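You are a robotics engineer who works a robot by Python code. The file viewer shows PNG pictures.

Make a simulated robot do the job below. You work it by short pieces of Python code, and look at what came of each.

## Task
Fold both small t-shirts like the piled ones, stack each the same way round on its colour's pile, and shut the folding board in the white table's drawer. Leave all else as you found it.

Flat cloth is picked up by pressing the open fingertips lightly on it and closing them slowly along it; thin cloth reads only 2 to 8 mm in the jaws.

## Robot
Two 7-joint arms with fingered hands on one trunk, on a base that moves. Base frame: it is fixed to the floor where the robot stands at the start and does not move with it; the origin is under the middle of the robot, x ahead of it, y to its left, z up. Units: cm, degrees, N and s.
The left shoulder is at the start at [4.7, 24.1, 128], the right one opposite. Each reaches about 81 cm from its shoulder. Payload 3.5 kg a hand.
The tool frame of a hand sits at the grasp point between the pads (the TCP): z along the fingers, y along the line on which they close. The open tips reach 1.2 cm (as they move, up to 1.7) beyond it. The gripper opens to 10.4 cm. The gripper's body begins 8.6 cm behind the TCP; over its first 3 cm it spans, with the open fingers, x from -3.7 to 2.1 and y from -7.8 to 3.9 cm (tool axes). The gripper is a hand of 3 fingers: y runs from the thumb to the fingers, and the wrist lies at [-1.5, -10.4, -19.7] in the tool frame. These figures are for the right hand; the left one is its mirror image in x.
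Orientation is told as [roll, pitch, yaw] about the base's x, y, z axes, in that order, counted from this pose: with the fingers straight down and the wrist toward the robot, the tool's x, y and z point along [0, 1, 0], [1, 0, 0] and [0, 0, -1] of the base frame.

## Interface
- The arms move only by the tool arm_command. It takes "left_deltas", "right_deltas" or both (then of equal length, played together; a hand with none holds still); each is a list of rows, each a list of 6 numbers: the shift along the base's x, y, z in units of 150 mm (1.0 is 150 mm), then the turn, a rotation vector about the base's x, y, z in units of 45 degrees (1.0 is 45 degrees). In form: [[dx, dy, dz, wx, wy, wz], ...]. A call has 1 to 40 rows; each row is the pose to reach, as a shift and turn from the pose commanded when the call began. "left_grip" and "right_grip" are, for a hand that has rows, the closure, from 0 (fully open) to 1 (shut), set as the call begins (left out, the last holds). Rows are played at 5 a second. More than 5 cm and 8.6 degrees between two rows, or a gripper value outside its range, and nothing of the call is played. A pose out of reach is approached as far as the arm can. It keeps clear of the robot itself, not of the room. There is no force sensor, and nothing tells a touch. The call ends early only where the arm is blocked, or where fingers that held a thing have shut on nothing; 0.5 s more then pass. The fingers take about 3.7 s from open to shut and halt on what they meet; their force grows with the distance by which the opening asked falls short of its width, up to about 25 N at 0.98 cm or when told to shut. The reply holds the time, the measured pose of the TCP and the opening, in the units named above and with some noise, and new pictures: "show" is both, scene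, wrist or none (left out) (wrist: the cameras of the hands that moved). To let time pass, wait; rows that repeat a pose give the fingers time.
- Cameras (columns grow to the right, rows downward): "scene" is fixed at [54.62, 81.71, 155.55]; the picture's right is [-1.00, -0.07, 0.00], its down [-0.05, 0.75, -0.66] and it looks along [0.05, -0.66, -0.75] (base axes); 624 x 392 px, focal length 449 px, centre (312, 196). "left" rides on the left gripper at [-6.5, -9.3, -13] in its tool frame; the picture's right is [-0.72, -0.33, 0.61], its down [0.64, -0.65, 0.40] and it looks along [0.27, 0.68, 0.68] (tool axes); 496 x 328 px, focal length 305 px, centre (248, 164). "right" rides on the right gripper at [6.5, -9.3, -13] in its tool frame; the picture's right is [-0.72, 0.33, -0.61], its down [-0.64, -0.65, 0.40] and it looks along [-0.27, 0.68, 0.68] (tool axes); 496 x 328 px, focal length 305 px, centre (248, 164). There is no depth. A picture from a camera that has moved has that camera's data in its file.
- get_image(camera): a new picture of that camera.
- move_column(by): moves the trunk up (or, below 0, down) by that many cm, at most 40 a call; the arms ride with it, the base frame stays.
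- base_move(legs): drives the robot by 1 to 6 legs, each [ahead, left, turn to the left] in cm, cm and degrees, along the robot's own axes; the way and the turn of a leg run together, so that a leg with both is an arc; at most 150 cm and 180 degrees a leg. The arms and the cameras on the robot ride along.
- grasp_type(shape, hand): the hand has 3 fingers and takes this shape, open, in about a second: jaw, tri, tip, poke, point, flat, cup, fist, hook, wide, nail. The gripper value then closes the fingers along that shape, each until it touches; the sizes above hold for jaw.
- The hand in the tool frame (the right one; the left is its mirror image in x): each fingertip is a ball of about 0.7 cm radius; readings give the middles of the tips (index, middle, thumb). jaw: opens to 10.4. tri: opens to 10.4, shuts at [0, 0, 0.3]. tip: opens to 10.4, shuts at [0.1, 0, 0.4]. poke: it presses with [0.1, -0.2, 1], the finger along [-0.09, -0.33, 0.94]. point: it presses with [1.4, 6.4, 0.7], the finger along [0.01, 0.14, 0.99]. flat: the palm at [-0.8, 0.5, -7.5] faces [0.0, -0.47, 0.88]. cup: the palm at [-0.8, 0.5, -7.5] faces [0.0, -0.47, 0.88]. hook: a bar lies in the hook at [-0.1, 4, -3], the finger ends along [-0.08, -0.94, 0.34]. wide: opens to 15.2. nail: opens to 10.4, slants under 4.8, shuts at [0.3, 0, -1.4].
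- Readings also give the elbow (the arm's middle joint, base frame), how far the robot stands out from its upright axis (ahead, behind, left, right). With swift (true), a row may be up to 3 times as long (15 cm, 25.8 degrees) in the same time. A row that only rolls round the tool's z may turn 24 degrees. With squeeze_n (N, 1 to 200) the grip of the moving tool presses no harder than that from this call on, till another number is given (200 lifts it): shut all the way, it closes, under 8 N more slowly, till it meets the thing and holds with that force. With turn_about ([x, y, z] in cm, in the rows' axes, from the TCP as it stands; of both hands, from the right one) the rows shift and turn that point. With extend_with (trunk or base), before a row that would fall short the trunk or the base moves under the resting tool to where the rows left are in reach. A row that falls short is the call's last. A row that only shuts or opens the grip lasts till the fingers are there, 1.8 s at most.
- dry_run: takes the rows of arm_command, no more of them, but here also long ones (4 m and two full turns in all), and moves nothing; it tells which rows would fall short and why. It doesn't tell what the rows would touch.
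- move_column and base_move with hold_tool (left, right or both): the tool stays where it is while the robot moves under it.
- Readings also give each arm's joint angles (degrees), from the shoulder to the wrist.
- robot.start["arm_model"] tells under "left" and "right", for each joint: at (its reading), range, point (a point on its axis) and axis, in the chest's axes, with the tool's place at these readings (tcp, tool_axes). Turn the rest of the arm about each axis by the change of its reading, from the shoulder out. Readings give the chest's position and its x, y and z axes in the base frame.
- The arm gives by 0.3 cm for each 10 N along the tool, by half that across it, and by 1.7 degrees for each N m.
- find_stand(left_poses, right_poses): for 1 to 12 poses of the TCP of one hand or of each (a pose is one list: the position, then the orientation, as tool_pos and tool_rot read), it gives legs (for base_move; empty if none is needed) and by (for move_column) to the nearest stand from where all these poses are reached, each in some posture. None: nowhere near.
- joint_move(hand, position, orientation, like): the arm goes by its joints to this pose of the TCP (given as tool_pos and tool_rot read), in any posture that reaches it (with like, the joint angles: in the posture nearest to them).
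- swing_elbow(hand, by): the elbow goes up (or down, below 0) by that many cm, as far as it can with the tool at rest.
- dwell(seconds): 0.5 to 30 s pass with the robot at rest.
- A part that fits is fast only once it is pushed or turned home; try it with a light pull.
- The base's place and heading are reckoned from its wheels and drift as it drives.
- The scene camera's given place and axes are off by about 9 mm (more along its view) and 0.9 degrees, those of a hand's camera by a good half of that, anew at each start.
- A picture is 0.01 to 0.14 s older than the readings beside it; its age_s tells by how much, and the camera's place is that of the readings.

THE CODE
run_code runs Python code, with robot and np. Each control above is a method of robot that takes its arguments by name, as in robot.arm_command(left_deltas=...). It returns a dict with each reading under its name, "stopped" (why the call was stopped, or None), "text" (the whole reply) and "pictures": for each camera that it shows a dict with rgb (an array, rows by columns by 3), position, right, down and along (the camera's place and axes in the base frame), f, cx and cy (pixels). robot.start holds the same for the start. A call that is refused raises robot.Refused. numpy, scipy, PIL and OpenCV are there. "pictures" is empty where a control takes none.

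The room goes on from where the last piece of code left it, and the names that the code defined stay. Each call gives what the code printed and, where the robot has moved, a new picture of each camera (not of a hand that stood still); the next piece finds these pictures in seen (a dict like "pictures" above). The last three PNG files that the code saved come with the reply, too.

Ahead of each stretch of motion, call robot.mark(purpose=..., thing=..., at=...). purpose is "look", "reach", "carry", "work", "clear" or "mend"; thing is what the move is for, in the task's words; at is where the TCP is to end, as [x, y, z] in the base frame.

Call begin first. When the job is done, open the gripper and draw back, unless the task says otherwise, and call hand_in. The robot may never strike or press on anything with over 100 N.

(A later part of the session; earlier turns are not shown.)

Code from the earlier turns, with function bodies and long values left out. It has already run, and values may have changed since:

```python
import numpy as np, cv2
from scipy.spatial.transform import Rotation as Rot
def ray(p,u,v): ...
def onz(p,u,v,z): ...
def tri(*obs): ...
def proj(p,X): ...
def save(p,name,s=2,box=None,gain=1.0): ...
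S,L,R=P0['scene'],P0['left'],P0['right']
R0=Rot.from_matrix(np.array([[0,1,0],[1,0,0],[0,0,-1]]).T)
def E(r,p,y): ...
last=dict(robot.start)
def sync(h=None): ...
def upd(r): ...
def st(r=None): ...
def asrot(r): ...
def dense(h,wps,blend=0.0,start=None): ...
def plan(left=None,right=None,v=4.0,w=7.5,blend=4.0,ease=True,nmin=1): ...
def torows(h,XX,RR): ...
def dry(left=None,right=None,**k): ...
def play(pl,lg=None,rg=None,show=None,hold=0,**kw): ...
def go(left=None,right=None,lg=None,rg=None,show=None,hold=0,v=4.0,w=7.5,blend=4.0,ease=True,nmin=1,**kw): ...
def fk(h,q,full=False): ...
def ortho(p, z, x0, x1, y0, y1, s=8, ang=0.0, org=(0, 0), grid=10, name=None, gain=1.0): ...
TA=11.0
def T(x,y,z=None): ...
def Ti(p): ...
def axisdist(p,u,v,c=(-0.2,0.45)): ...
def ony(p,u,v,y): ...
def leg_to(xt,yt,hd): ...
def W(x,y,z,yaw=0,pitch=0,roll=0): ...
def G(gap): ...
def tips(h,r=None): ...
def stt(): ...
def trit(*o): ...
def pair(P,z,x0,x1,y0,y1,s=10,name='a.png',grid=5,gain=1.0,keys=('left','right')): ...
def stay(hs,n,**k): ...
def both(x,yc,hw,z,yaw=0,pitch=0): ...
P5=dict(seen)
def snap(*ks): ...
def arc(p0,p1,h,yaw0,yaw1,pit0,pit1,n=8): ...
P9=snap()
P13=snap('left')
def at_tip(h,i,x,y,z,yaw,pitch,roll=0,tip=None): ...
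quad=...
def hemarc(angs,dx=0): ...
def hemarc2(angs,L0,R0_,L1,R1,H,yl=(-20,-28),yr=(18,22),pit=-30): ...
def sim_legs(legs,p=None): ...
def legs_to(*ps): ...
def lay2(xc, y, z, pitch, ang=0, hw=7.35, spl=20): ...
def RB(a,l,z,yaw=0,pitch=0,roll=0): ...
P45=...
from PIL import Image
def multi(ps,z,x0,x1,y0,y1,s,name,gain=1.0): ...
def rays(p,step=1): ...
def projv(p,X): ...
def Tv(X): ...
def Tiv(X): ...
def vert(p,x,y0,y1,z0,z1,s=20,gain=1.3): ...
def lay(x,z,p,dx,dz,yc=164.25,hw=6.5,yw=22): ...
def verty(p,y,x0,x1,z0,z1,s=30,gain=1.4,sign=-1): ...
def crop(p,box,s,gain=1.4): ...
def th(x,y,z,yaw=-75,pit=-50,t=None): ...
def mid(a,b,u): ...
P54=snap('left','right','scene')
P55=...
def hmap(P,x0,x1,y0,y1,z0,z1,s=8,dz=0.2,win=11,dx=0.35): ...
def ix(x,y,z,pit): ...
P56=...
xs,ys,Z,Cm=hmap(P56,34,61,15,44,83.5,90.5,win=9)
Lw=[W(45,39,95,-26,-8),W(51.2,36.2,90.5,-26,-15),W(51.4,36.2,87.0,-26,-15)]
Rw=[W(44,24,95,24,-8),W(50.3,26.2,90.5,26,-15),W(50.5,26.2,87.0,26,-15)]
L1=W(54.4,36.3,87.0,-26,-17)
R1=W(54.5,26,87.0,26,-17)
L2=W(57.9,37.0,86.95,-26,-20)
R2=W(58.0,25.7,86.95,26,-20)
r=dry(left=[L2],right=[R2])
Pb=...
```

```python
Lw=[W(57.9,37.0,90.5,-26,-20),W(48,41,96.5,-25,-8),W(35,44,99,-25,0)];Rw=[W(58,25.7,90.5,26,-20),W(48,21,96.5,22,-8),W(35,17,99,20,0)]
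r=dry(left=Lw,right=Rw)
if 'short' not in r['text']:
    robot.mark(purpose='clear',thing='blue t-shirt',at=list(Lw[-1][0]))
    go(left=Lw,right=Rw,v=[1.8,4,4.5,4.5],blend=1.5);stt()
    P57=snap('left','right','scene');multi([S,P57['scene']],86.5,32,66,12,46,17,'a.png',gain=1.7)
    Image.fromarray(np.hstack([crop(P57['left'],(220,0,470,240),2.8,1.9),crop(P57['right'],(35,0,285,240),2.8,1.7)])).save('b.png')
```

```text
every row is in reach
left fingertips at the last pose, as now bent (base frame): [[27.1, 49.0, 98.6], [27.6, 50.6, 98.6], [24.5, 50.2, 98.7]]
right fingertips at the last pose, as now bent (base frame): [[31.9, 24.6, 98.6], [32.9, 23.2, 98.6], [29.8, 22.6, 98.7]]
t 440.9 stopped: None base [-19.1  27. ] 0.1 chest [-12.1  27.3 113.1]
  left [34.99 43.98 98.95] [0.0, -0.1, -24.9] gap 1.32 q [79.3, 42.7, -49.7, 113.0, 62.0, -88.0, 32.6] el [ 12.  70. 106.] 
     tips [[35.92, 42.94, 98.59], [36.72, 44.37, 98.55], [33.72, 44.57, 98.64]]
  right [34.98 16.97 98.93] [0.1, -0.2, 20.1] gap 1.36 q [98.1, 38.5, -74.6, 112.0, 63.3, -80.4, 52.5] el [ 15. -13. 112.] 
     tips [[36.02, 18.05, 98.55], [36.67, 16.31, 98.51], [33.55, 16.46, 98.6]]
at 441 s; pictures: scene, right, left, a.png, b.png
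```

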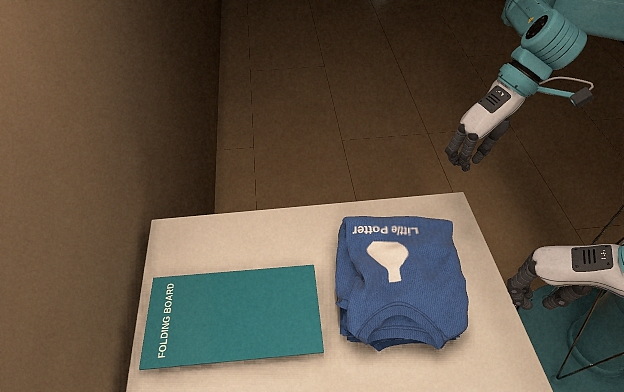

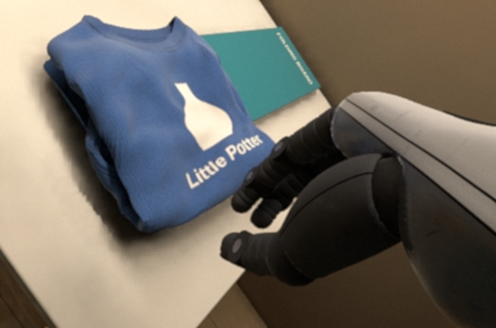

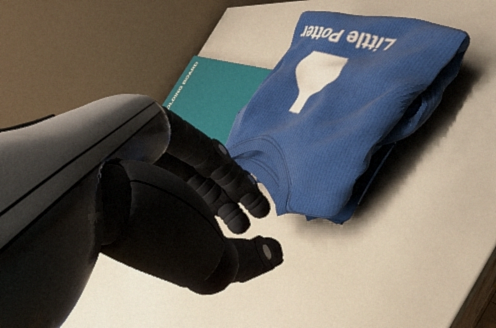

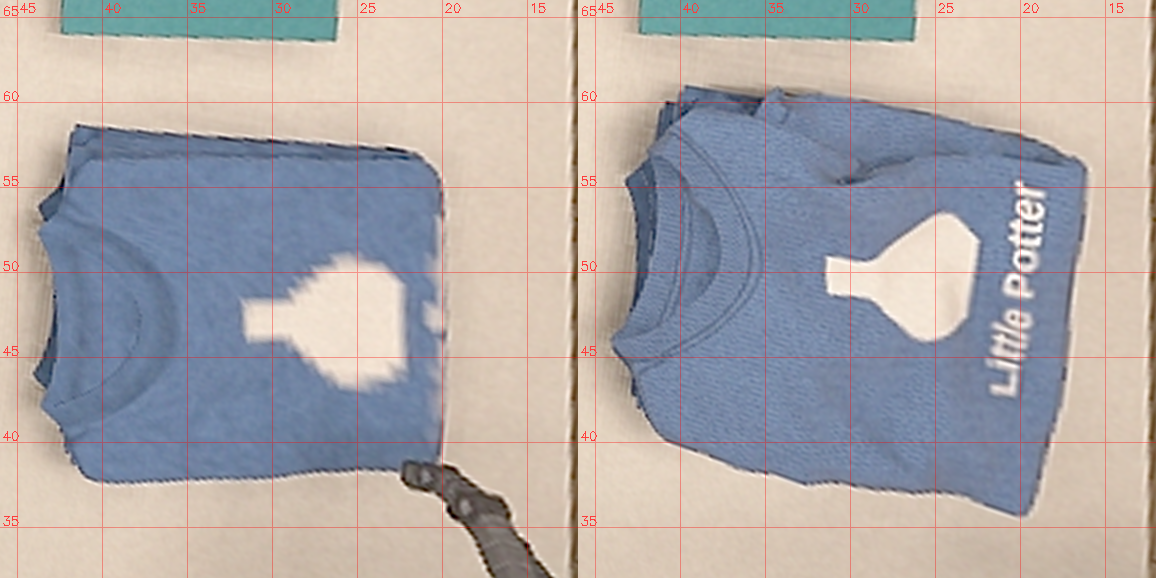

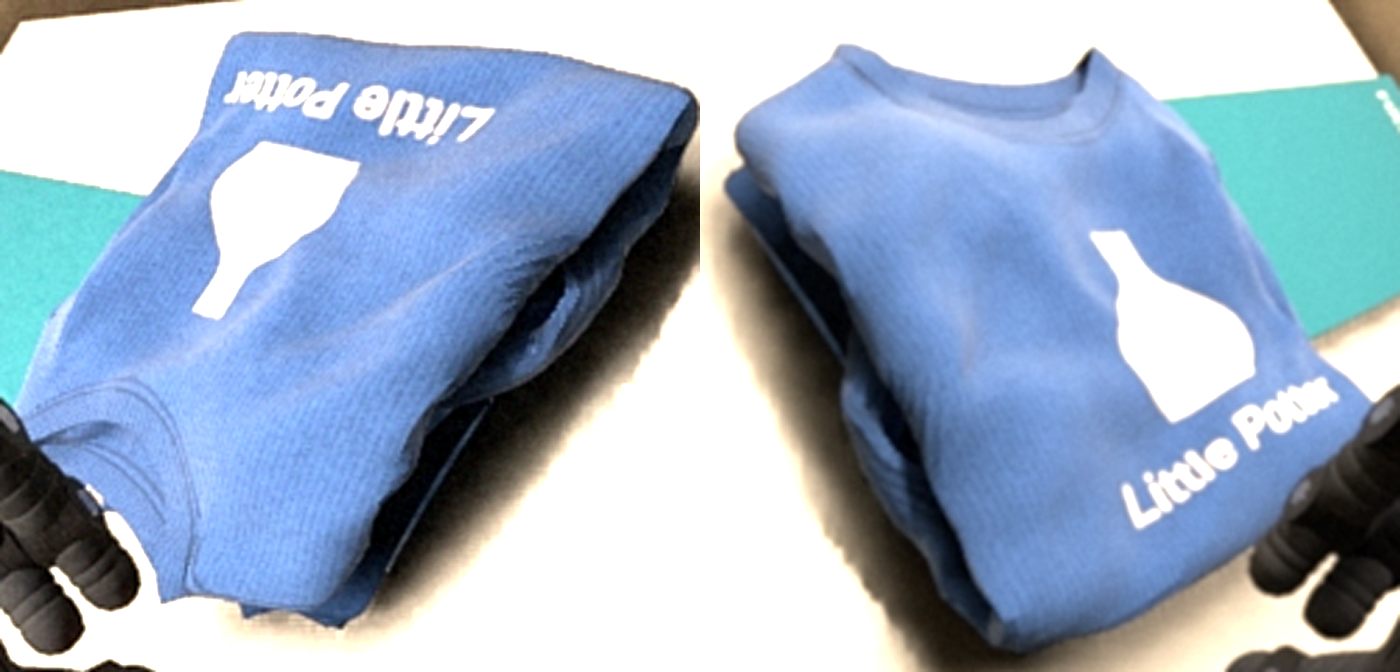

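```python
def sh(x,y,z,yaw,pit,b): return W(x-19.1-b[0],y+27.05-b[1],z,yaw,pit)
for b in ((-40,16),):
    r=dry(left=[sh(14,41.7,85,-10,-35,b),sh(18,41.7,75,0,-55,b),sh(25.3,41.7,71.5,0,-55,b),sh(10,41.7,71.5,0,-55,b),sh(-12,41.7,71.5,0,-55,b)])
if 'short' not in r['text']:
    robot.mark(purpose='reach',thing="white table's drawer",at=list(T(25,41.7,71.8)))
    r=upd(robot.base_move(legs=legs_to((-40,16,0))));sync();stt()
    go(left=[W(14,39,88,-10,-32),W(17.5,41.7,76.5,0,-55)],lg=G(4.5),v=4.5,w=8,blend=4);stt()
    P58=snap('left','right','scene');save(P58['left'],'a.png',2.4,gain=1.3)
```

```text
every row is in reach
left fingertips at the last pose, as now bent (base frame): [[-0.2, 53.1, 72.3], [-0.4, 54.8, 72.4], [-1.9, 53.4, 70.2]]
t 443.1 stopped: None base [-40.1  16.4] 0.3 chest [-32.9  16.2 113.1]
  left [14.2  32.83 98.91] [0.0, -0.1, -25.0] gap 1.32 q [79.2, 42.8, -49.7, 112.9, 62.0, -87.9, 32.5] el [ -8.  59. 106.] 
     tips [[15.13, 31.79, 98.55], [15.93, 33.22, 98.51], [12.94, 33.42, 98.6]]
  right [14.19  5.8  98.93] [0.1, -0.1, 20.1] gap 1.36 q [98.1, 38.4, -74.6, 111.9, 63.3, -80.4, 52.5] el [ -6. -24. 112.] 
     tips [[15.23, 6.88, 98.54], [15.88, 5.14, 98.51], [12.75, 5.3, 98.61]]
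t 446.1 stopped: None base [-40.1  16.4] 0.3 chest [-33.   16.1 113.1]
  left [17.54 41.71 76.6 ] [0.2, -54.9, -0.1] gap 4.32 q [12.7, 35.2, -33.9, 97.4, -79.8, -34.7, 112.5] el [-28.  56.  87.] 
     tips [[19.48, 41.16, 78.8], [19.5, 42.8, 78.77], [16.01, 41.75, 73.85]]
  right [14.14  5.77 98.93] [0.1, -0.1, 20.1] gap 1.36 q [98.1, 38.4, -74.6, 111.9, 63.3, -80.4, 52.5] el [ -6. -24. 112.] 
     tips [[15.18, 6.85, 98.54], [15.83, 5.11, 98.51], [12.71, 5.27, 98.61]]
at 446 s; pictures: scene, right, left, a.png
```

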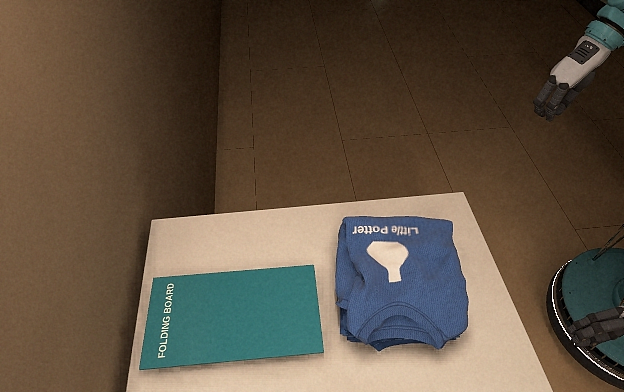

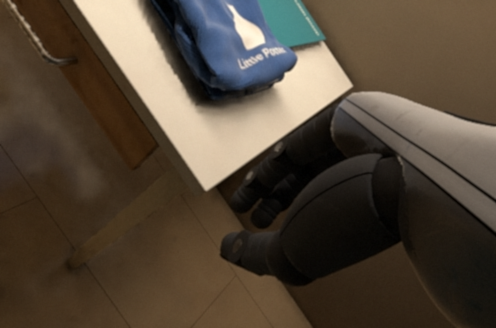

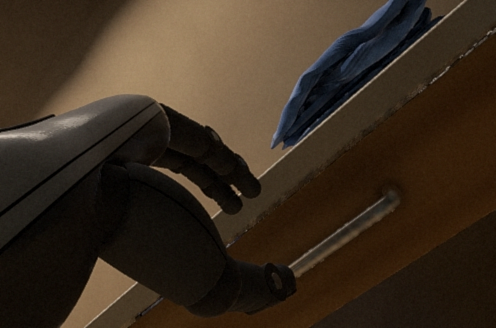

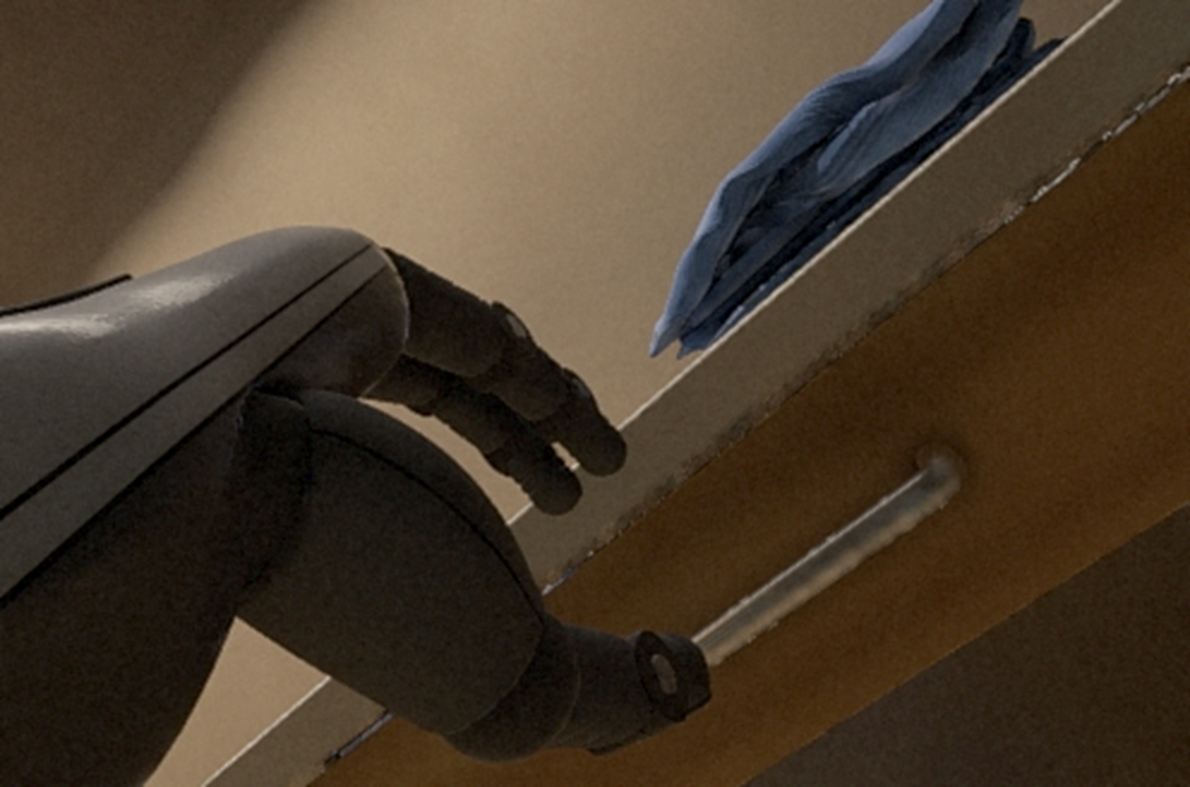

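```python
l_,r_=P58['left'],P58['right']
print(Ti(l_['position']).round(1),Ti(r_['position']).round(1))
save(r_,'b.png',5,box=(0,0,230,210),gain=2.2)
a=np.hstack([vert(l_,29,15,60,62,92,14,2.2),vert(r_,29,5,50,62,92,14,2.2)]);Image.fromarray(a).save('a.png')
print('bend',trit((l_,390,203),(r_,52,60)),'root',trit((l_,391,195),(r_,73,61)))
```

```text
[ 1.5 35.1 76.4] [  3.2   8.7 111.9]
bend (array([25.32, 35.63, 71.68]), [0.17, 0.17]) root (array([28.11, 35.16, 71.54]), [0.12, 0.12])
at 446 s; pictures: b.png, a.png
```

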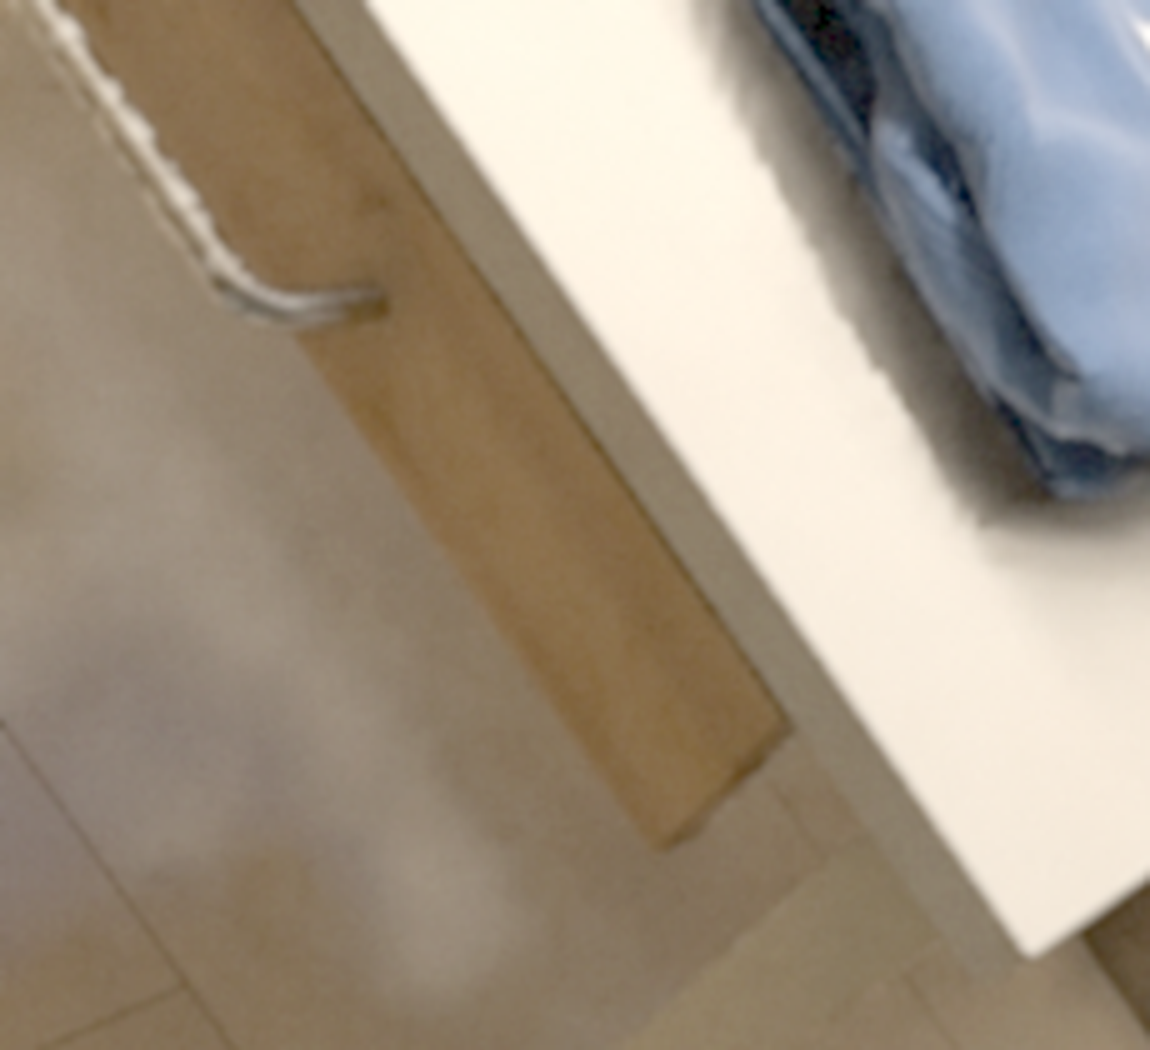

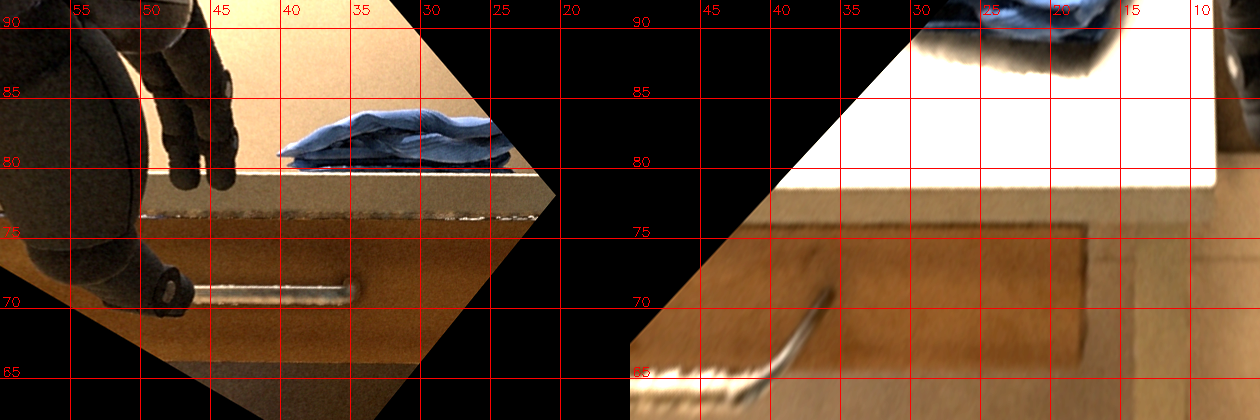

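```python
Lw=[W(21.3,41.7,73.6,0,-64),W(25.6,41.7,71.55,0,-65)]
r=dry(left=Lw+[W(-12,41.7,71.55,0,-65)])
if 'short' not in r['text']:
    go(left=Lw,lg=G(3.2),v=[2.5,1.4],blend=1.5);stt()
    Pa=snap('left','right')
    Image.fromarray(np.hstack([crop(Pa['left'],(150,100,450,328),2.6,2.2),crop(Pa['right'],(0,0,150,114),5.2,2.0)])).save('a.png')
```

```text
every row is in reach
left fingertips at the last pose, as now bent (base frame): [[-18.1, 38.3, 74.1], [-18.4, 40.0, 74.1], [-20.8, 38.4, 68.7]]
t 448.8 stopped: None base [-40.1  16.4] 0.3 chest [-33.   16.1 113.1]
  left [25.57 41.67 71.58] [-0.2, -65.3, -0.1] gap 3.28 q [34.4, 22.8, -49.5, 52.1, -112.8, -49.0, 155.7] el [-18.  50.  87.] 
     tips [[26.86, 41.04, 73.58], [26.99, 42.76, 73.61], [24.91, 41.66, 69.23]]
  right [14.14  5.76 98.93] [0.1, -0.1, 20.1] gap 1.36 q [98.1, 38.4, -74.6, 111.9, 63.3, -80.4, 52.5] el [ -6. -24. 112.] 
     tips [[15.18, 6.84, 98.54], [15.83, 5.1, 98.51], [12.7, 5.26, 98.61]]
at 449 s; pictures: scene, left, a.png
```

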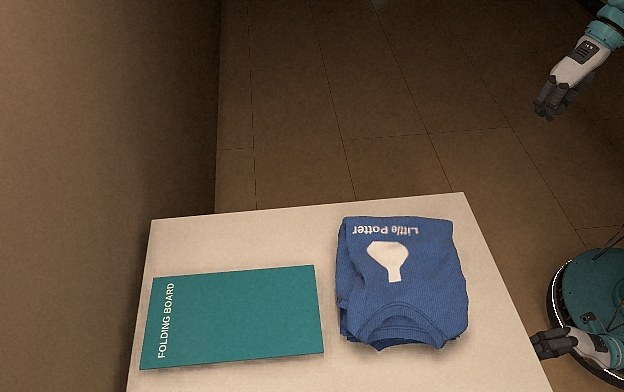

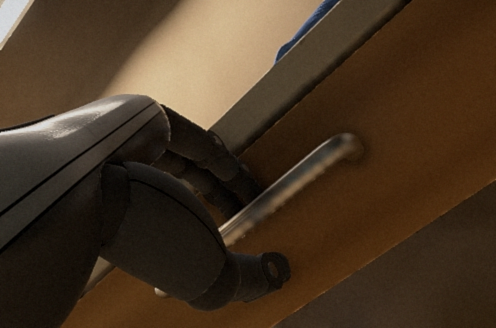

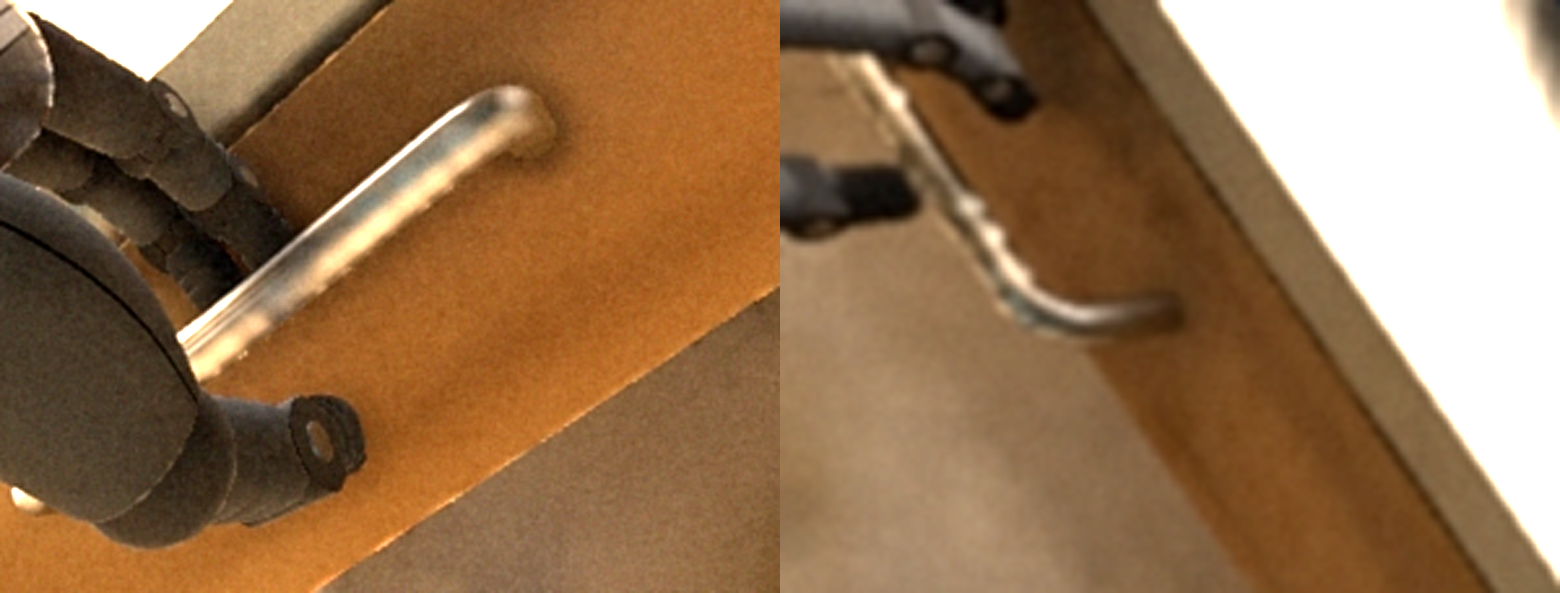

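```python
stay(['left'],2,lg=1);stt()
robot.mark(purpose='work',thing="white table's drawer",at=list(T(-8,41.7,71.55)))
try:
    go(left=[W(1.6,41.7,71.55,0,-65)],v=[1.0,2,2,2,2])
except RuntimeError as e: print(e)
stt()
P59=snap('left','right','scene')
```

```text
t 450.9 stopped: None base [-40.1  16.4] 0.3 chest [-32.9  16.1 113.1]
  left [25.77 41.72 71.53] [-0.3, -65.2, 0.1] gap 0.0 q [34.7, 22.6, -49.6, 51.7, -112.8, -49.0, 156.0] el [-18.  50.  87.] 
     tips [[26.34, 41.15, 71.84], [25.96, 42.64, 71.52], [25.65, 41.66, 71.14]]
  right [14.2   5.77 98.89] [0.1, -0.1, 20.1] gap 1.36 q [98.1, 38.4, -74.6, 111.9, 63.3, -80.4, 52.5] el [ -6. -24. 112.] 
     tips [[15.24, 6.85, 98.5], [15.89, 5.11, 98.47], [12.77, 5.26, 98.57]]
t 454.5 stopped: None base [-40.1  16.4] 0.3 chest [-32.9  16.1 113.1]
  left [ 2.18 41.78 71.5 ] [-0.6, -64.9, 0.6] gap 0.0 q [-4.1, 39.8, -45.3, 94.0, -111.1, -63.9, 139.3] el [-36.  58.  89.] 
     tips [[2.69, 41.09, 71.74], [2.52, 42.72, 71.45], [2.02, 41.66, 71.17]]
  right [14.23  5.76 98.87] [0.1, -0.1, 20.1] gap 1.36 q [98.1, 38.4, -74.6, 111.9, 63.3, -80.4, 52.5] el [ -6. -24. 112.] 
     tips [[15.27, 6.85, 98.48], [15.92, 5.1, 98.45], [12.8, 5.26, 98.55]]
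at 455 s; pictures: scene, left
```

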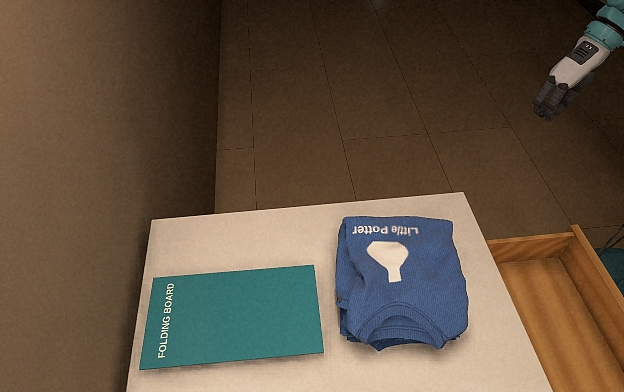

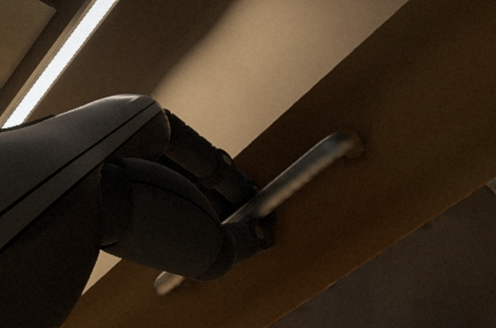

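```python
for x in (-2.4,-6.4,-10.4):
    try:
        go(left=[W(x,41.7,71.55,0,-65)],v=1.4,ease=False)
    except RuntimeError as e:
        print(e);break
    lag=Ti(last['left_tool_pos'])[0]-x;print(x,lag.round(2),last['left_finger_gap'])
    if lag>0.85: break
stt()
P59=snap('left','right','scene');save(P59['right'],'a.png',2.2,gain=1.6)
```

```text
-2.4 0.54 0.0
-6.4 0.59 0.0
-10.4 0.51 0.0
t 457.4 stopped: None base [-40.1  16.4] 0.3 chest [-32.9  16.2 113.1]
  left [-9.89 41.77 71.5 ] [-0.6, -65.0, 0.5] gap 0.0 q [-18.6, 43.4, -49.3, 97.9, -118.2, -78.3, 139.4] el [-41.  59.  92.] 
     tips [[-9.33, 41.15, 71.72], [-9.55, 42.71, 71.45], [-10.06, 41.65, 71.17]]
  right [14.21  5.77 98.88] [0.1, -0.1, 20.1] gap 1.36 q [98.1, 38.4, -74.6, 111.9, 63.3, -80.4, 52.5] el [ -6. -24. 112.] 
     tips [[15.25, 6.86, 98.49], [15.9, 5.12, 98.46], [12.78, 5.27, 98.56]]
at 457 s; pictures: scene, left, a.png
```

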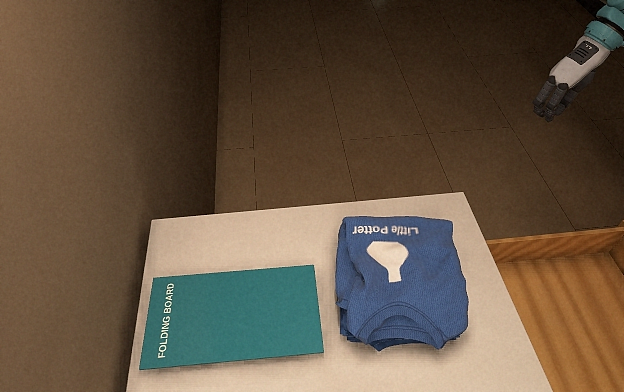

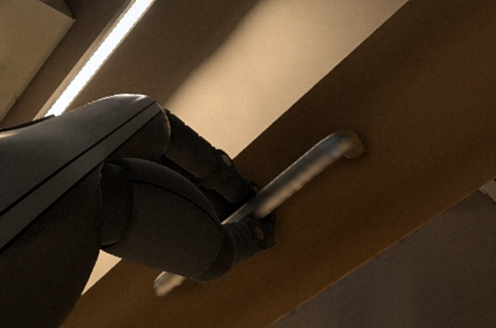

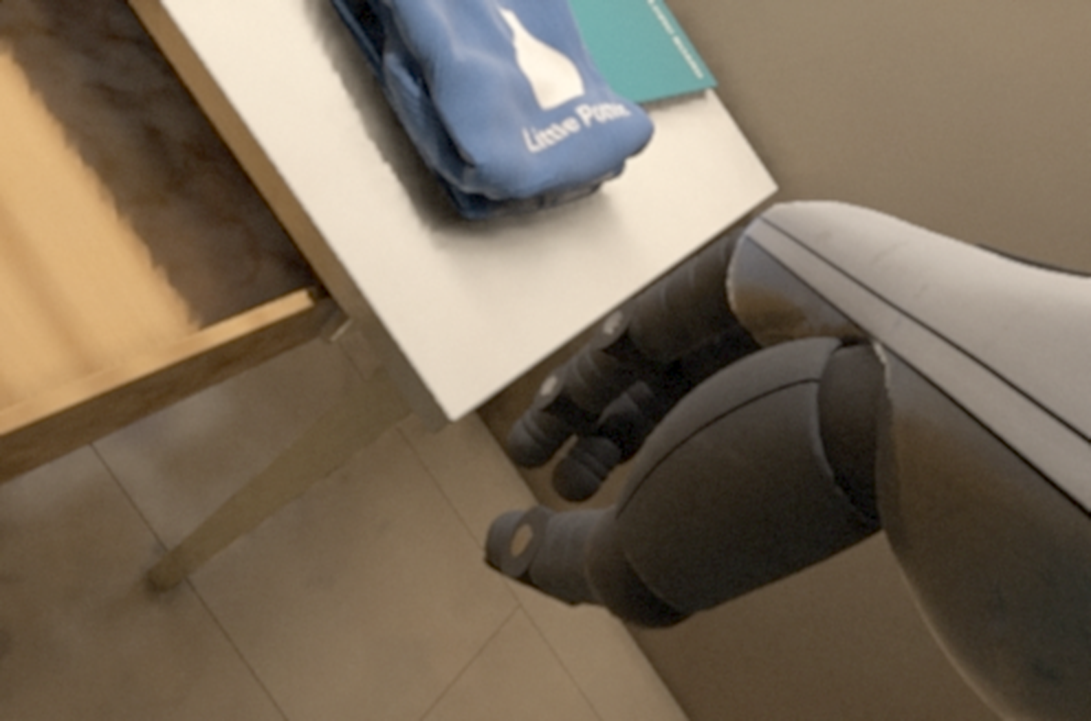

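```python
r=dry(left=[W(-14.4,41.7,71.55,0,-65),W(-18.5,42,73.5,0,-62),W(-17,43,84,-10,-30),W(-2,42,96,-10,0)])
r1=dry(left=[W(-14.4,41.7,71.55,0,-65)])
if 'short' not in r1['text']:
    try: go(left=[W(-14.4,41.7,71.55,0,-65)],v=1.2,ease=False)
    except RuntimeError as e: print(e)
stt()
```

```text
left hand would fall short: row 8, 9, 10, 11, 12, 13, 14 (row 8: joint 4 at its end (1 is at the shoulder); short by 2.9 cm and 7.0 degrees; the last pose is in reach with the trunk moved by 10.0 cm; with extend_with the robot looks for a place from which the rows are in reach)
left fingertips at the last pose, as now bent (base frame): [[-9.5, 40.2, 95.7], [-9.9, 41.7, 95.8], [-10.4, 40.7, 96.0]]
every row is in reach
left fingertips at the last pose, as now bent (base frame): [[-21.4, 37.7, 71.9], [-22.0, 39.1, 71.6], [-22.2, 38.0, 71.2]]
!! off left 3.0 0.4
clock: 458.8
left_tool_pos: [-19.2, 38.93, 71.29]
left_tool_rot: [-0.2, -64.9, 11.6]
left_finger_gap: 0.0
left_shape: jaw
left_fingertips: [[-0.64, 0.62, 0.37], [0.79, 0.26, 0.36], [-0.15, -0.21, 0.16]]
left_joint angles: [-20.1, 43.3, -50.1, 97.2, -119.0, -80.5, 139.6]
left_elbow: [-52.3, 50.2, 91.7]
right_tool_pos: [12.9, 8.39, 98.83]
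right_tool_rot: [0.1, -0.1, 31.2]
right_finger_gap: 1.36
right_shape: jaw
right_fingertips: [[0.66, 1.35, 0.39], [-1.2, 1.36, 0.42], [0.02, -1.52, 0.32]]
right_joint angles: [98.1, 38.4, -74.6, 111.9, 63.3, -80.4, 52.5]
right_elbow: [-0.9, -25.0, 112.1]
left joints allow a turn about the tool's z of: [100.0, -60.0]
trunk travel left (down, up): [-22.5, 52.9]
robot x, y, heading: [-42.27, 8.03, 11.3]
stands out: [60.0, 24.0, 51.0, 47.0]
chest position: [-35.32, 9.55, 113.09]
chest axes: [[0.9619, 0.1897, -0.1971], [-0.1934, 0.9811, 0.0002], [0.1934, 0.0379, 0.9804]]
stopped in row 4 (left hand): the arm was blocked; the commanded pose is now the measured one
move fell short
t 458.8 stopped: stopped in row 4 (left hand): the arm was blocked; the commanded pose is now the measured one base [-40.   15.9] 0.3 chest [-32.8  16.1 113.1]
  left [-11.42  41.88  71.29] [-0.2, -64.9, 0.6] gap 0.0 q [-20.1, 43.3, -50.1, 97.2, -119.0, -80.5, 139.6] el [-42.  59.  92.] 
     tips [[-10.82, 41.24, 71.7], [-10.99, 42.67, 71.37], [-11.36, 41.73, 71.03]]
  right [14.26  5.77 98.83] [0.1, -0.1, 20.2] gap 1.36 q [98.1, 38.4, -74.6, 111.9, 63.3, -80.4, 52.5] el [ -6. -24. 112.] 
     tips [[15.3, 6.86, 98.44], [15.96, 5.12, 98.41], [12.83, 5.27, 98.51]]
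at 459 s; pictures: scene, left
```

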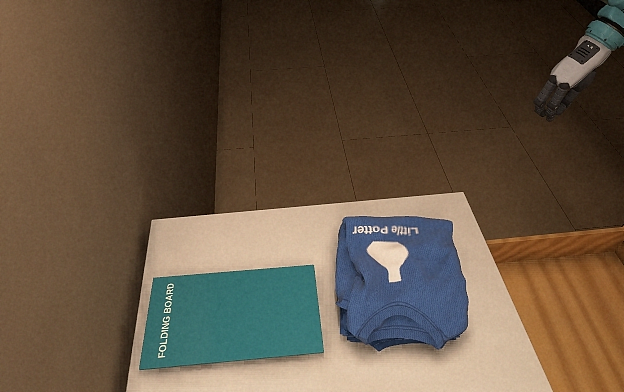

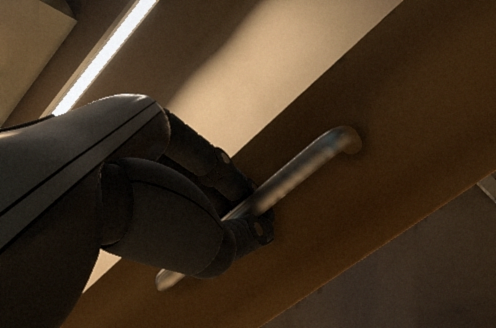

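```python
def emu(wp,st):
    x,y,h=last['robot x, y, heading'];p,R_=wp
    b=T(st[0],st[1],0);dR=Rot.from_euler('z',h-(st[2]+TA),degrees=True)
    return (np.array([x,y,0])+dR.apply(p-b),dR*R_)
def chk(hand,wps,st):
    pl=plan(**{hand:[emu(w_,st) for w_ in wps]});XX,RR=pl[hand]
    ii=np.unique(np.linspace(0,len(XX)-1,min(len(XX),40)).round().astype(int))
    r=robot.dry_run(**{hand+'_deltas':torows(hand,XX[ii],RR[ii])});print(st,len(ii),r['text'].split('\n')[0][:260])
print('leg foot',Ti(onz(P59['right'],160/2.2,578/2.2,0)).round(1))
seq=[W(78,28,92,75,-3),W(79,34,82.5,80,0),W(79,12.5,82.5,85,0),W(79,4,87,88,-25),W(79,-3,82.5,90,-70),W(79,4,81.6,90,-72),W(79,9,92,90,-45),W(75,10,104,88,-25)]
for st in ((35,-22,65),(34,-25,70),(36,-22,55)): chk('right',seq,st)
seq2=[W(10.5,45,104,90,-25),W(10.5,55,84,90,-25),W(10.5,50,76,90,-35),W(10.5,47,70.5,90,-38),W(10.5,42,71,90,-35),W(10.5,38,90,90,-10)]
for st in ((-8,-12,85),(-5,-12,90),(0,-12,90)): chk('right',seq2,st)
```

```text
leg foot [31.2 12.8  0. ]
(35, -22, 65) 31 right hand would fall short: row 29, 30, 31 (row 29: joint 4 at its end (1 is at the shoulder); short by 3.6 cm and 6.0 degrees; the last pose is in reach with the trunk moved by 5.0 cm; with extend_with the robot looks for a place from which the rows are in r
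(34, -25, 70) 32 every row is in reach
(36, -22, 55) 31 every row is in reach
(-8, -12, 85) 21 every row is in reach
(-5, -12, 90) 21 every row is in reach
(0, -12, 90) 21 every row is in reach
at 459 s; pictures: scene
```

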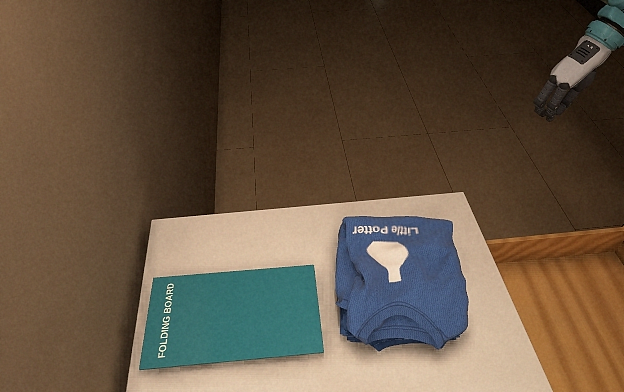

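```python
Lw=[W(-15,42,73.0,0,-63),W(-13.5,42,81,0,-50),W(-2,42,85,-5,-34),W(7,41,91,-10,-14),W(11,39,99,-15,0)]
r=dry(left=Lw)
if 'short' not in r['text']:
    robot.mark(purpose='clear',thing="white table's drawer",at=list(Lw[-1][0]))
    stay(['left'],1,lg=G(3.4))
    go(left=Lw,v=[1.8,3.5,4.5,4.5,4.5],w=8,blend=2.5);stt()
    P60=snap('left','right','scene');multi([P60['left'],P60['right'],P60['scene']],75,-12,36,10,70,7,'a.png',gain=1.4)
```

```text
left hand would fall short: row 6, 7, 8, 9, 10, 11, 12, 13 (row 6: joint 4 at its end (1 is at the shoulder); short by 4.0 cm and 6.0 degrees; another posture of the arm reaches the last pose; with extend_with the robot looks for a place from which the rows are in reach)
left fingertips at the last pose, as now bent (base frame): [[3.5, 39.6, 98.8], [3.2, 41.0, 98.8], [2.6, 40.0, 99.1]]
at 459 s; pictures: scene
```

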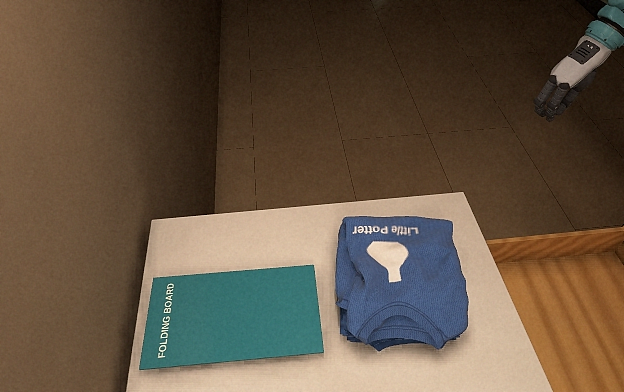

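```python
cands=[[W(-15,42,73.0,0,-63),W(-13,48,79.5,-8,-66),W(0,50,84.5,-12,-55),W(10,46,90,-15,-28),W(12,40,99,-15,0)],
[W(-15,42,73.0,0,-63),W(-13,52,80,-15,-62),W(0,54,86,-20,-48),W(10,48,92,-18,-22),W(12,40,99,-15,0)]]
for Lw in cands:
    r=dry(left=Lw)
    if 'short' not in r['text']: break
if 'short' not in r['text']:
    for p_,R_ in Lw:
        M=(R_*R0).as_matrix();print([Ti(p_+M@np.array(t)).round(1).tolist() for t in ([-6.5,-9.3,-13],[1.5,-10.4,-19.7],[0,-7,-9])])
    robot.mark(purpose='clear',thing="white table's drawer",at=list(Lw[-1][0]))
    stay(['left'],1,lg=G(3.4))
    go(left=Lw,v=[1.8,3.5,4.5,4.5,4.5],w=8,blend=2.5);stt()
    P60=snap('left','right','scene');multi([P60['left'],P60['right'],P60['scene']],75,-12,36,10,70,7,'a.png',gain=1.4)
```

```text
every row is in reach
left fingertips at the last pose, as now bent (base frame): [[4.3, 40.7, 98.8], [4.0, 42.1, 98.8], [3.4, 41.2, 99.1]]
[[-30.8, 35.5, 70.6], [-37.3, 43.5, 72.7], [-26.2, 42.0, 70.8]]
[[-29.4, 43.7, 76.3], [-34.8, 52.6, 78.0], [-24.0, 49.5, 76.8]]
[[-17.0, 47.0, 84.3], [-21.3, 56.1, 87.3], [-11.1, 52.4, 83.9]]
[[-5.5, 43.4, 97.1], [-7.4, 52.2, 102.5], [-0.1, 48.7, 94.7]]
[[1.3, 36.1, 112.0], [2.3, 44.1, 118.7], [5.2, 41.8, 108.0]]
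t 465.1 stopped: None base [-39.9  16. ] 0.2 chest [-32.9  16.1 113. ]
  left [11.56 39.93 99.27] [-0.2, -0.6, -14.9] gap 3.56 q [-13.0, 146.8, 14.8, 121.2, 90.7, -20.1, 56.2] el [-18.  56. 135.] 
     tips [[13.67, 38.68, 98.96], [14.09, 40.43, 98.93], [9.12, 40.46, 98.96]]
  right [14.15  5.77 98.91] [0.1, -0.1, 20.1] gap 1.36 q [98.2, 38.4, -74.6, 111.9, 63.4, -80.5, 52.5] el [ -6. -24. 112.] 
     tips [[15.19, 6.85, 98.52], [15.84, 5.11, 98.49], [12.72, 5.26, 98.59]]
at 465 s; pictures: scene, left, a.png
```

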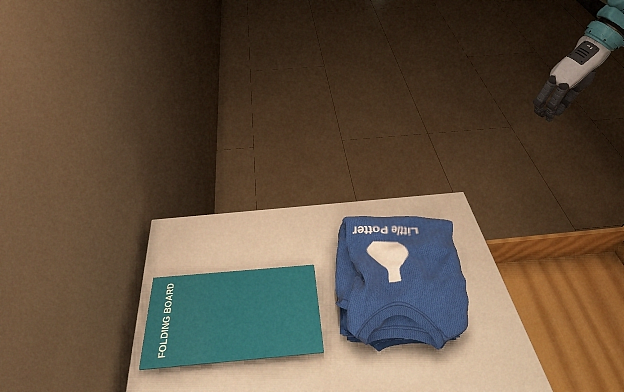

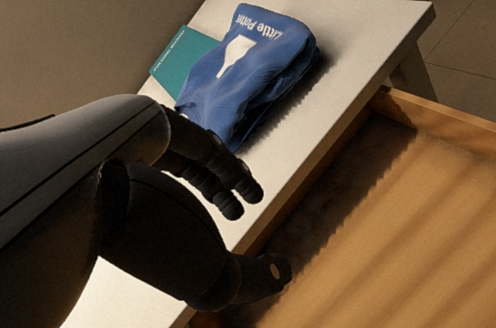

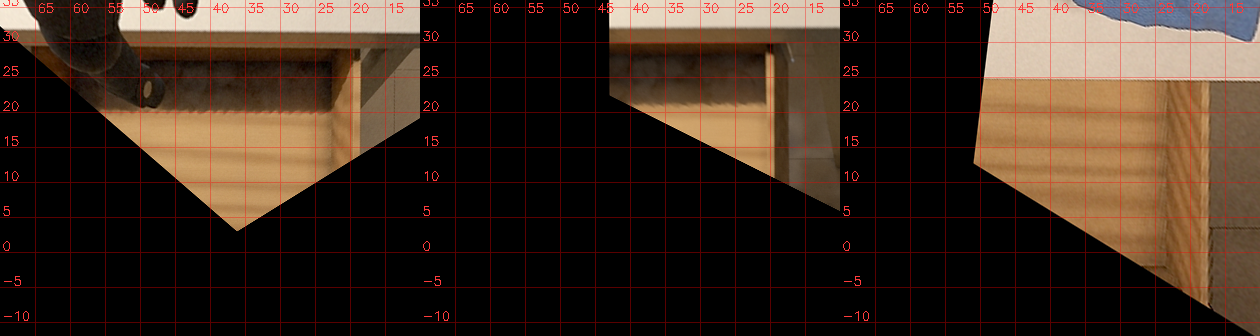

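```python
lg_=legs_to((-31,-16,15),(34,-25,70));tr=sim_legs(lg_)
print(np.round(lg_,1),[np.hypot(tr[:,0]-a,tr[:,1]-b).min().round(1) for a,b in ((-8.7,17.5),(28,7.5),(31,12.8))],tr[:,1].min())
if min(np.hypot(tr[:,0]-a,tr[:,1]-b).min() for a,b in ((-8.7,17.5),(28,7.5)))>27:
    robot.mark(purpose='reach',thing='folding board',at=list(T(79,34,82.5)))
    r=upd(robot.base_move(legs=lg_));sync();stt()
    Rw=[W(72,24,95,85,-8),W(78,29,89,84,-8)]
    r=dry(right=Rw)
    if 'short' not in r['text']:
        go(right=Rw,rg=G(5.5),v=4.5,w=8,blend=4);stt()
    P61=snap('left','right','scene');multi([P61['left'],P61['right'],P61['scene']],81.6,58,100,2,46,9,'a.png',gain=1.4)
```

```text
[[  4.6 -32.9  14.8]
 [ 43.5 -52.5  55. ]] [np.float64(31.1), np.float64(33.1), np.float64(37.9)] -29.12421429129602
t 470.7 stopped: None base [ 34.5 -23.2] 71.1 chest [ 36.5 -16.6 113. ]
  left [28.47 33.24 99.23] [-0.3, -0.7, 56.1] gap 3.56 q [-13.0, 146.8, 14.7, 121.3, 90.2, -20.0, 56.7] el [  4.  11. 135.] 
     tips [[30.33, 34.82, 98.92], [28.81, 35.79, 98.89], [27.17, 31.11, 98.92]]
  right [61.63 24.63 98.97] [0.1, -0.2, 91.2] gap 1.36 q [98.2, 38.4, -74.6, 111.9, 63.4, -80.5, 52.5] el [ 84.  -4. 112.] 
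     tips [[60.94, 25.97, 98.59], [62.8, 26.02, 98.55], [61.64, 23.11, 98.64]]
every row is in reach
right fingertips at the last pose, as now bent (base frame): [[70.4, 44.6, 88.8], [72.0, 44.9, 88.8], [71.2, 41.9, 88.5]]
t 473.1 stopped: None base [ 34.6 -23.1] 71.1 chest [ 36.6 -16.5 113.1]
  left [28.53 33.27 99.21] [-0.3, -0.6, 56.1] gap 3.56 q [-13.1, 146.8, 14.7, 121.3, 90.1, -19.9, 56.8] el [  4.  11. 135.] 
     tips [[30.39, 34.85, 98.9], [28.88, 35.82, 98.87], [27.23, 31.13, 98.9]]
  right [78.06 28.99 89.01] [0.1, -7.8, 83.9] gap 5.28 q [84.3, 52.0, -76.8, 97.0, 52.9, -53.6, 39.7] el [ 87. -11. 107.] 
     tips [[77.78, 32.54, 89.1], [79.51, 32.29, 89.03], [77.82, 25.56, 88.24]]
at 473 s; pictures: scene, right, left, a.png
```

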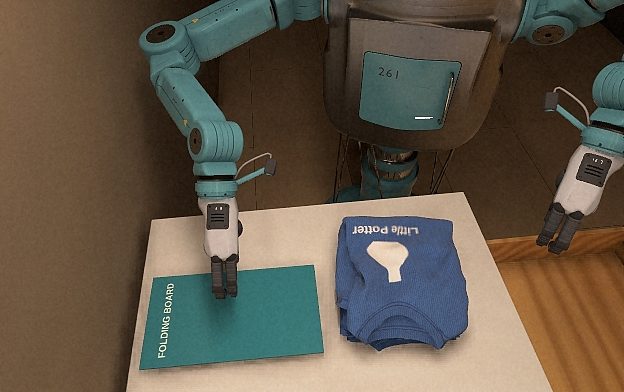

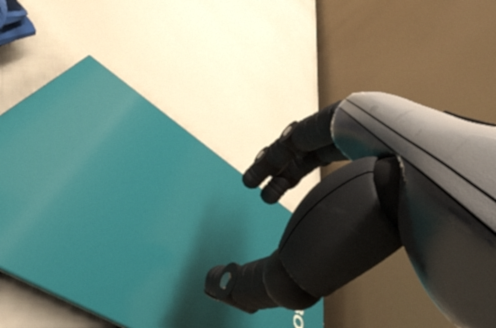

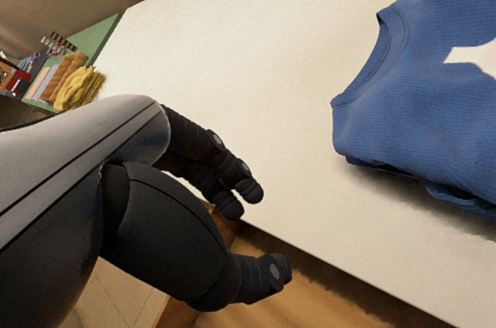

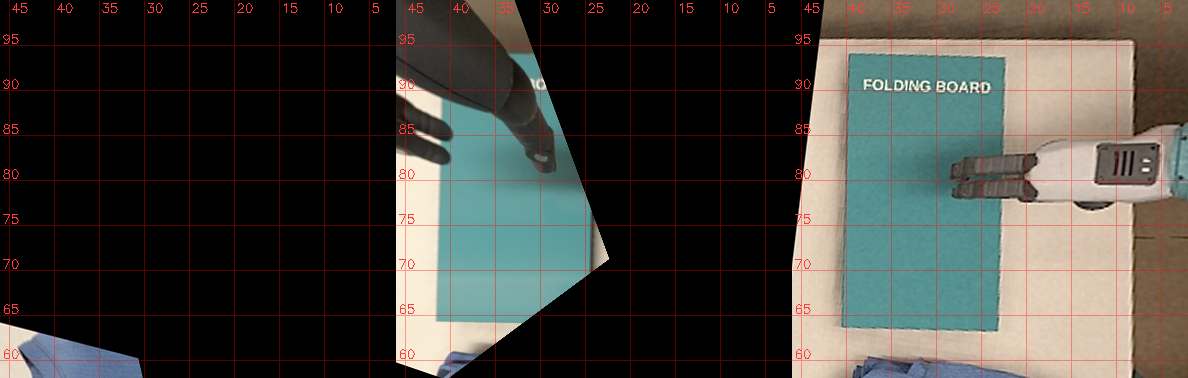

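```python
ims=[]
for p,nm in ((P9['left'],'P9'),(P13['left'],'P13'),(P54['left'],'P54')):
    pass
a=verty(P9['left'],39,60,96,78,84,30,gain=2.0);b=verty(P45['left'],39,60,96,78,84,30,gain=1.6)
c=vert(P5['right'],68,15,51,78,84,30,gain=2.0)
print(a.shape,b.shape,c.shape)
Image.fromarray(np.vstack([a[:,:1080],b[:,:1080],c[:,:1080]])).save('a.png')
save(P61['right'],'b.png',6,box=(0,250,150,328),gain=2)
```

```text
(180, 1080, 3) (180, 1080, 3) (180, 1080, 3)
at 473 s; pictures: a.png, b.png
```

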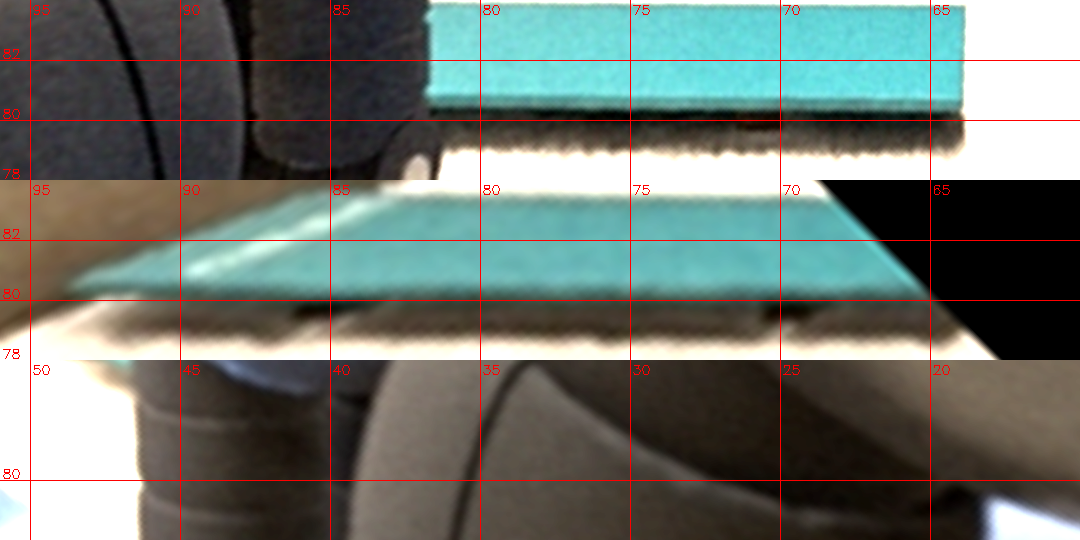

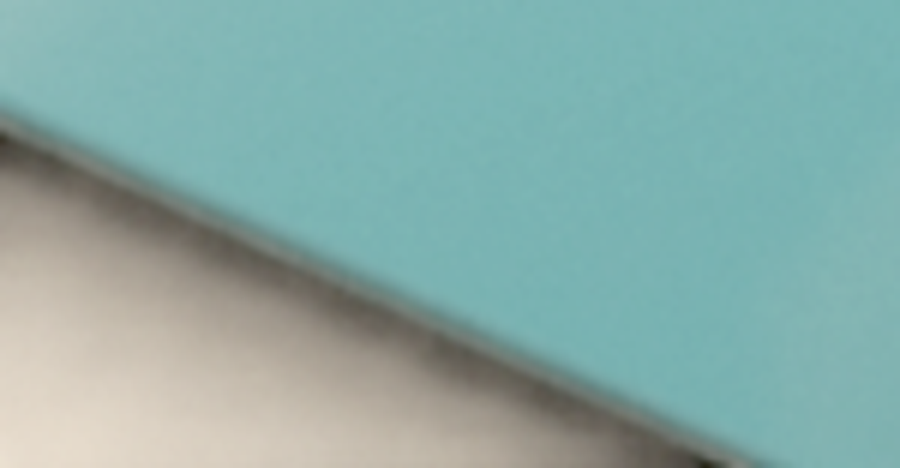

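```python
Rw=[W(79.2,34.6,85,86,0),W(79.2,35,82.4,86,0)]
r=dry(right=Rw+[W(79.2,30,82.4,86,0)])
if 'short' not in r['text']:
    go(right=Rw,v=[3,2.5,1.0],blend=2);stt()
    if Ti(last['right_tool_pos'])[2]>82.48:
        robot.mark(purpose='carry',thing='folding board',at=list(T(79.2,14,82.4)))
        go(right=[W(79.1,30,82.4,86,0)],v=1.2);stt()
    P62=snap('right','scene');save(P62['scene'],'a.png',5,box=(120,230,345,390),gain=1.6)
```

```text
every row is in reach
right fingertips at the last pose, as now bent (base frame): [[71.1, 47.9, 82.0], [72.7, 48.1, 82.0], [72.6, 41.1, 82.1]]
t 475.0 stopped: None base [ 34.6 -23.1] 71.1 chest [ 36.5 -16.6 113.1]
  left [28.49 33.19 99.24] [-0.3, -0.7, 56.1] gap 3.56 q [-13.2, 146.8, 14.7, 121.3, 90.0, -19.9, 56.9] el [  4.  11. 135.] 
     tips [[30.35, 34.78, 98.93], [28.83, 35.75, 98.9], [27.19, 31.06, 98.93]]
  right [79.2  35.09 83.06] [0.2, -0.2, 85.9] gap 5.44 q [83.8, 34.6, -77.5, 64.6, 65.2, -50.1, 18.5] el [ 82.  -3. 105.] 
     tips [[78.83, 38.42, 82.73], [80.53, 38.44, 82.89], [78.97, 31.46, 82.74]]
t 476.8 stopped: None base [ 34.6 -23.1] 71.1 chest [ 36.5 -16.6 113. ]
  left [28.49 33.22 99.24] [-0.3, -0.7, 56.1] gap 3.56 q [-13.0, 146.8, 14.7, 121.3, 90.2, -20.0, 56.7] el [  4.  11. 135.] 
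     tips [[30.36, 34.81, 98.93], [28.84, 35.78, 98.9], [27.19, 31.09, 98.93]]
  right [79.1  30.24 83.06] [0.1, -0.4, 85.9] gap 5.68 q [82.6, 45.0, -79.6, 81.9, 60.9, -51.0, 28.0] el [ 86.  -8. 106.] 
     tips [[78.78, 33.78, 82.63], [80.44, 33.6, 82.73], [78.84, 26.47, 82.77]]
at 477 s; pictures: scene, right, a.png
```

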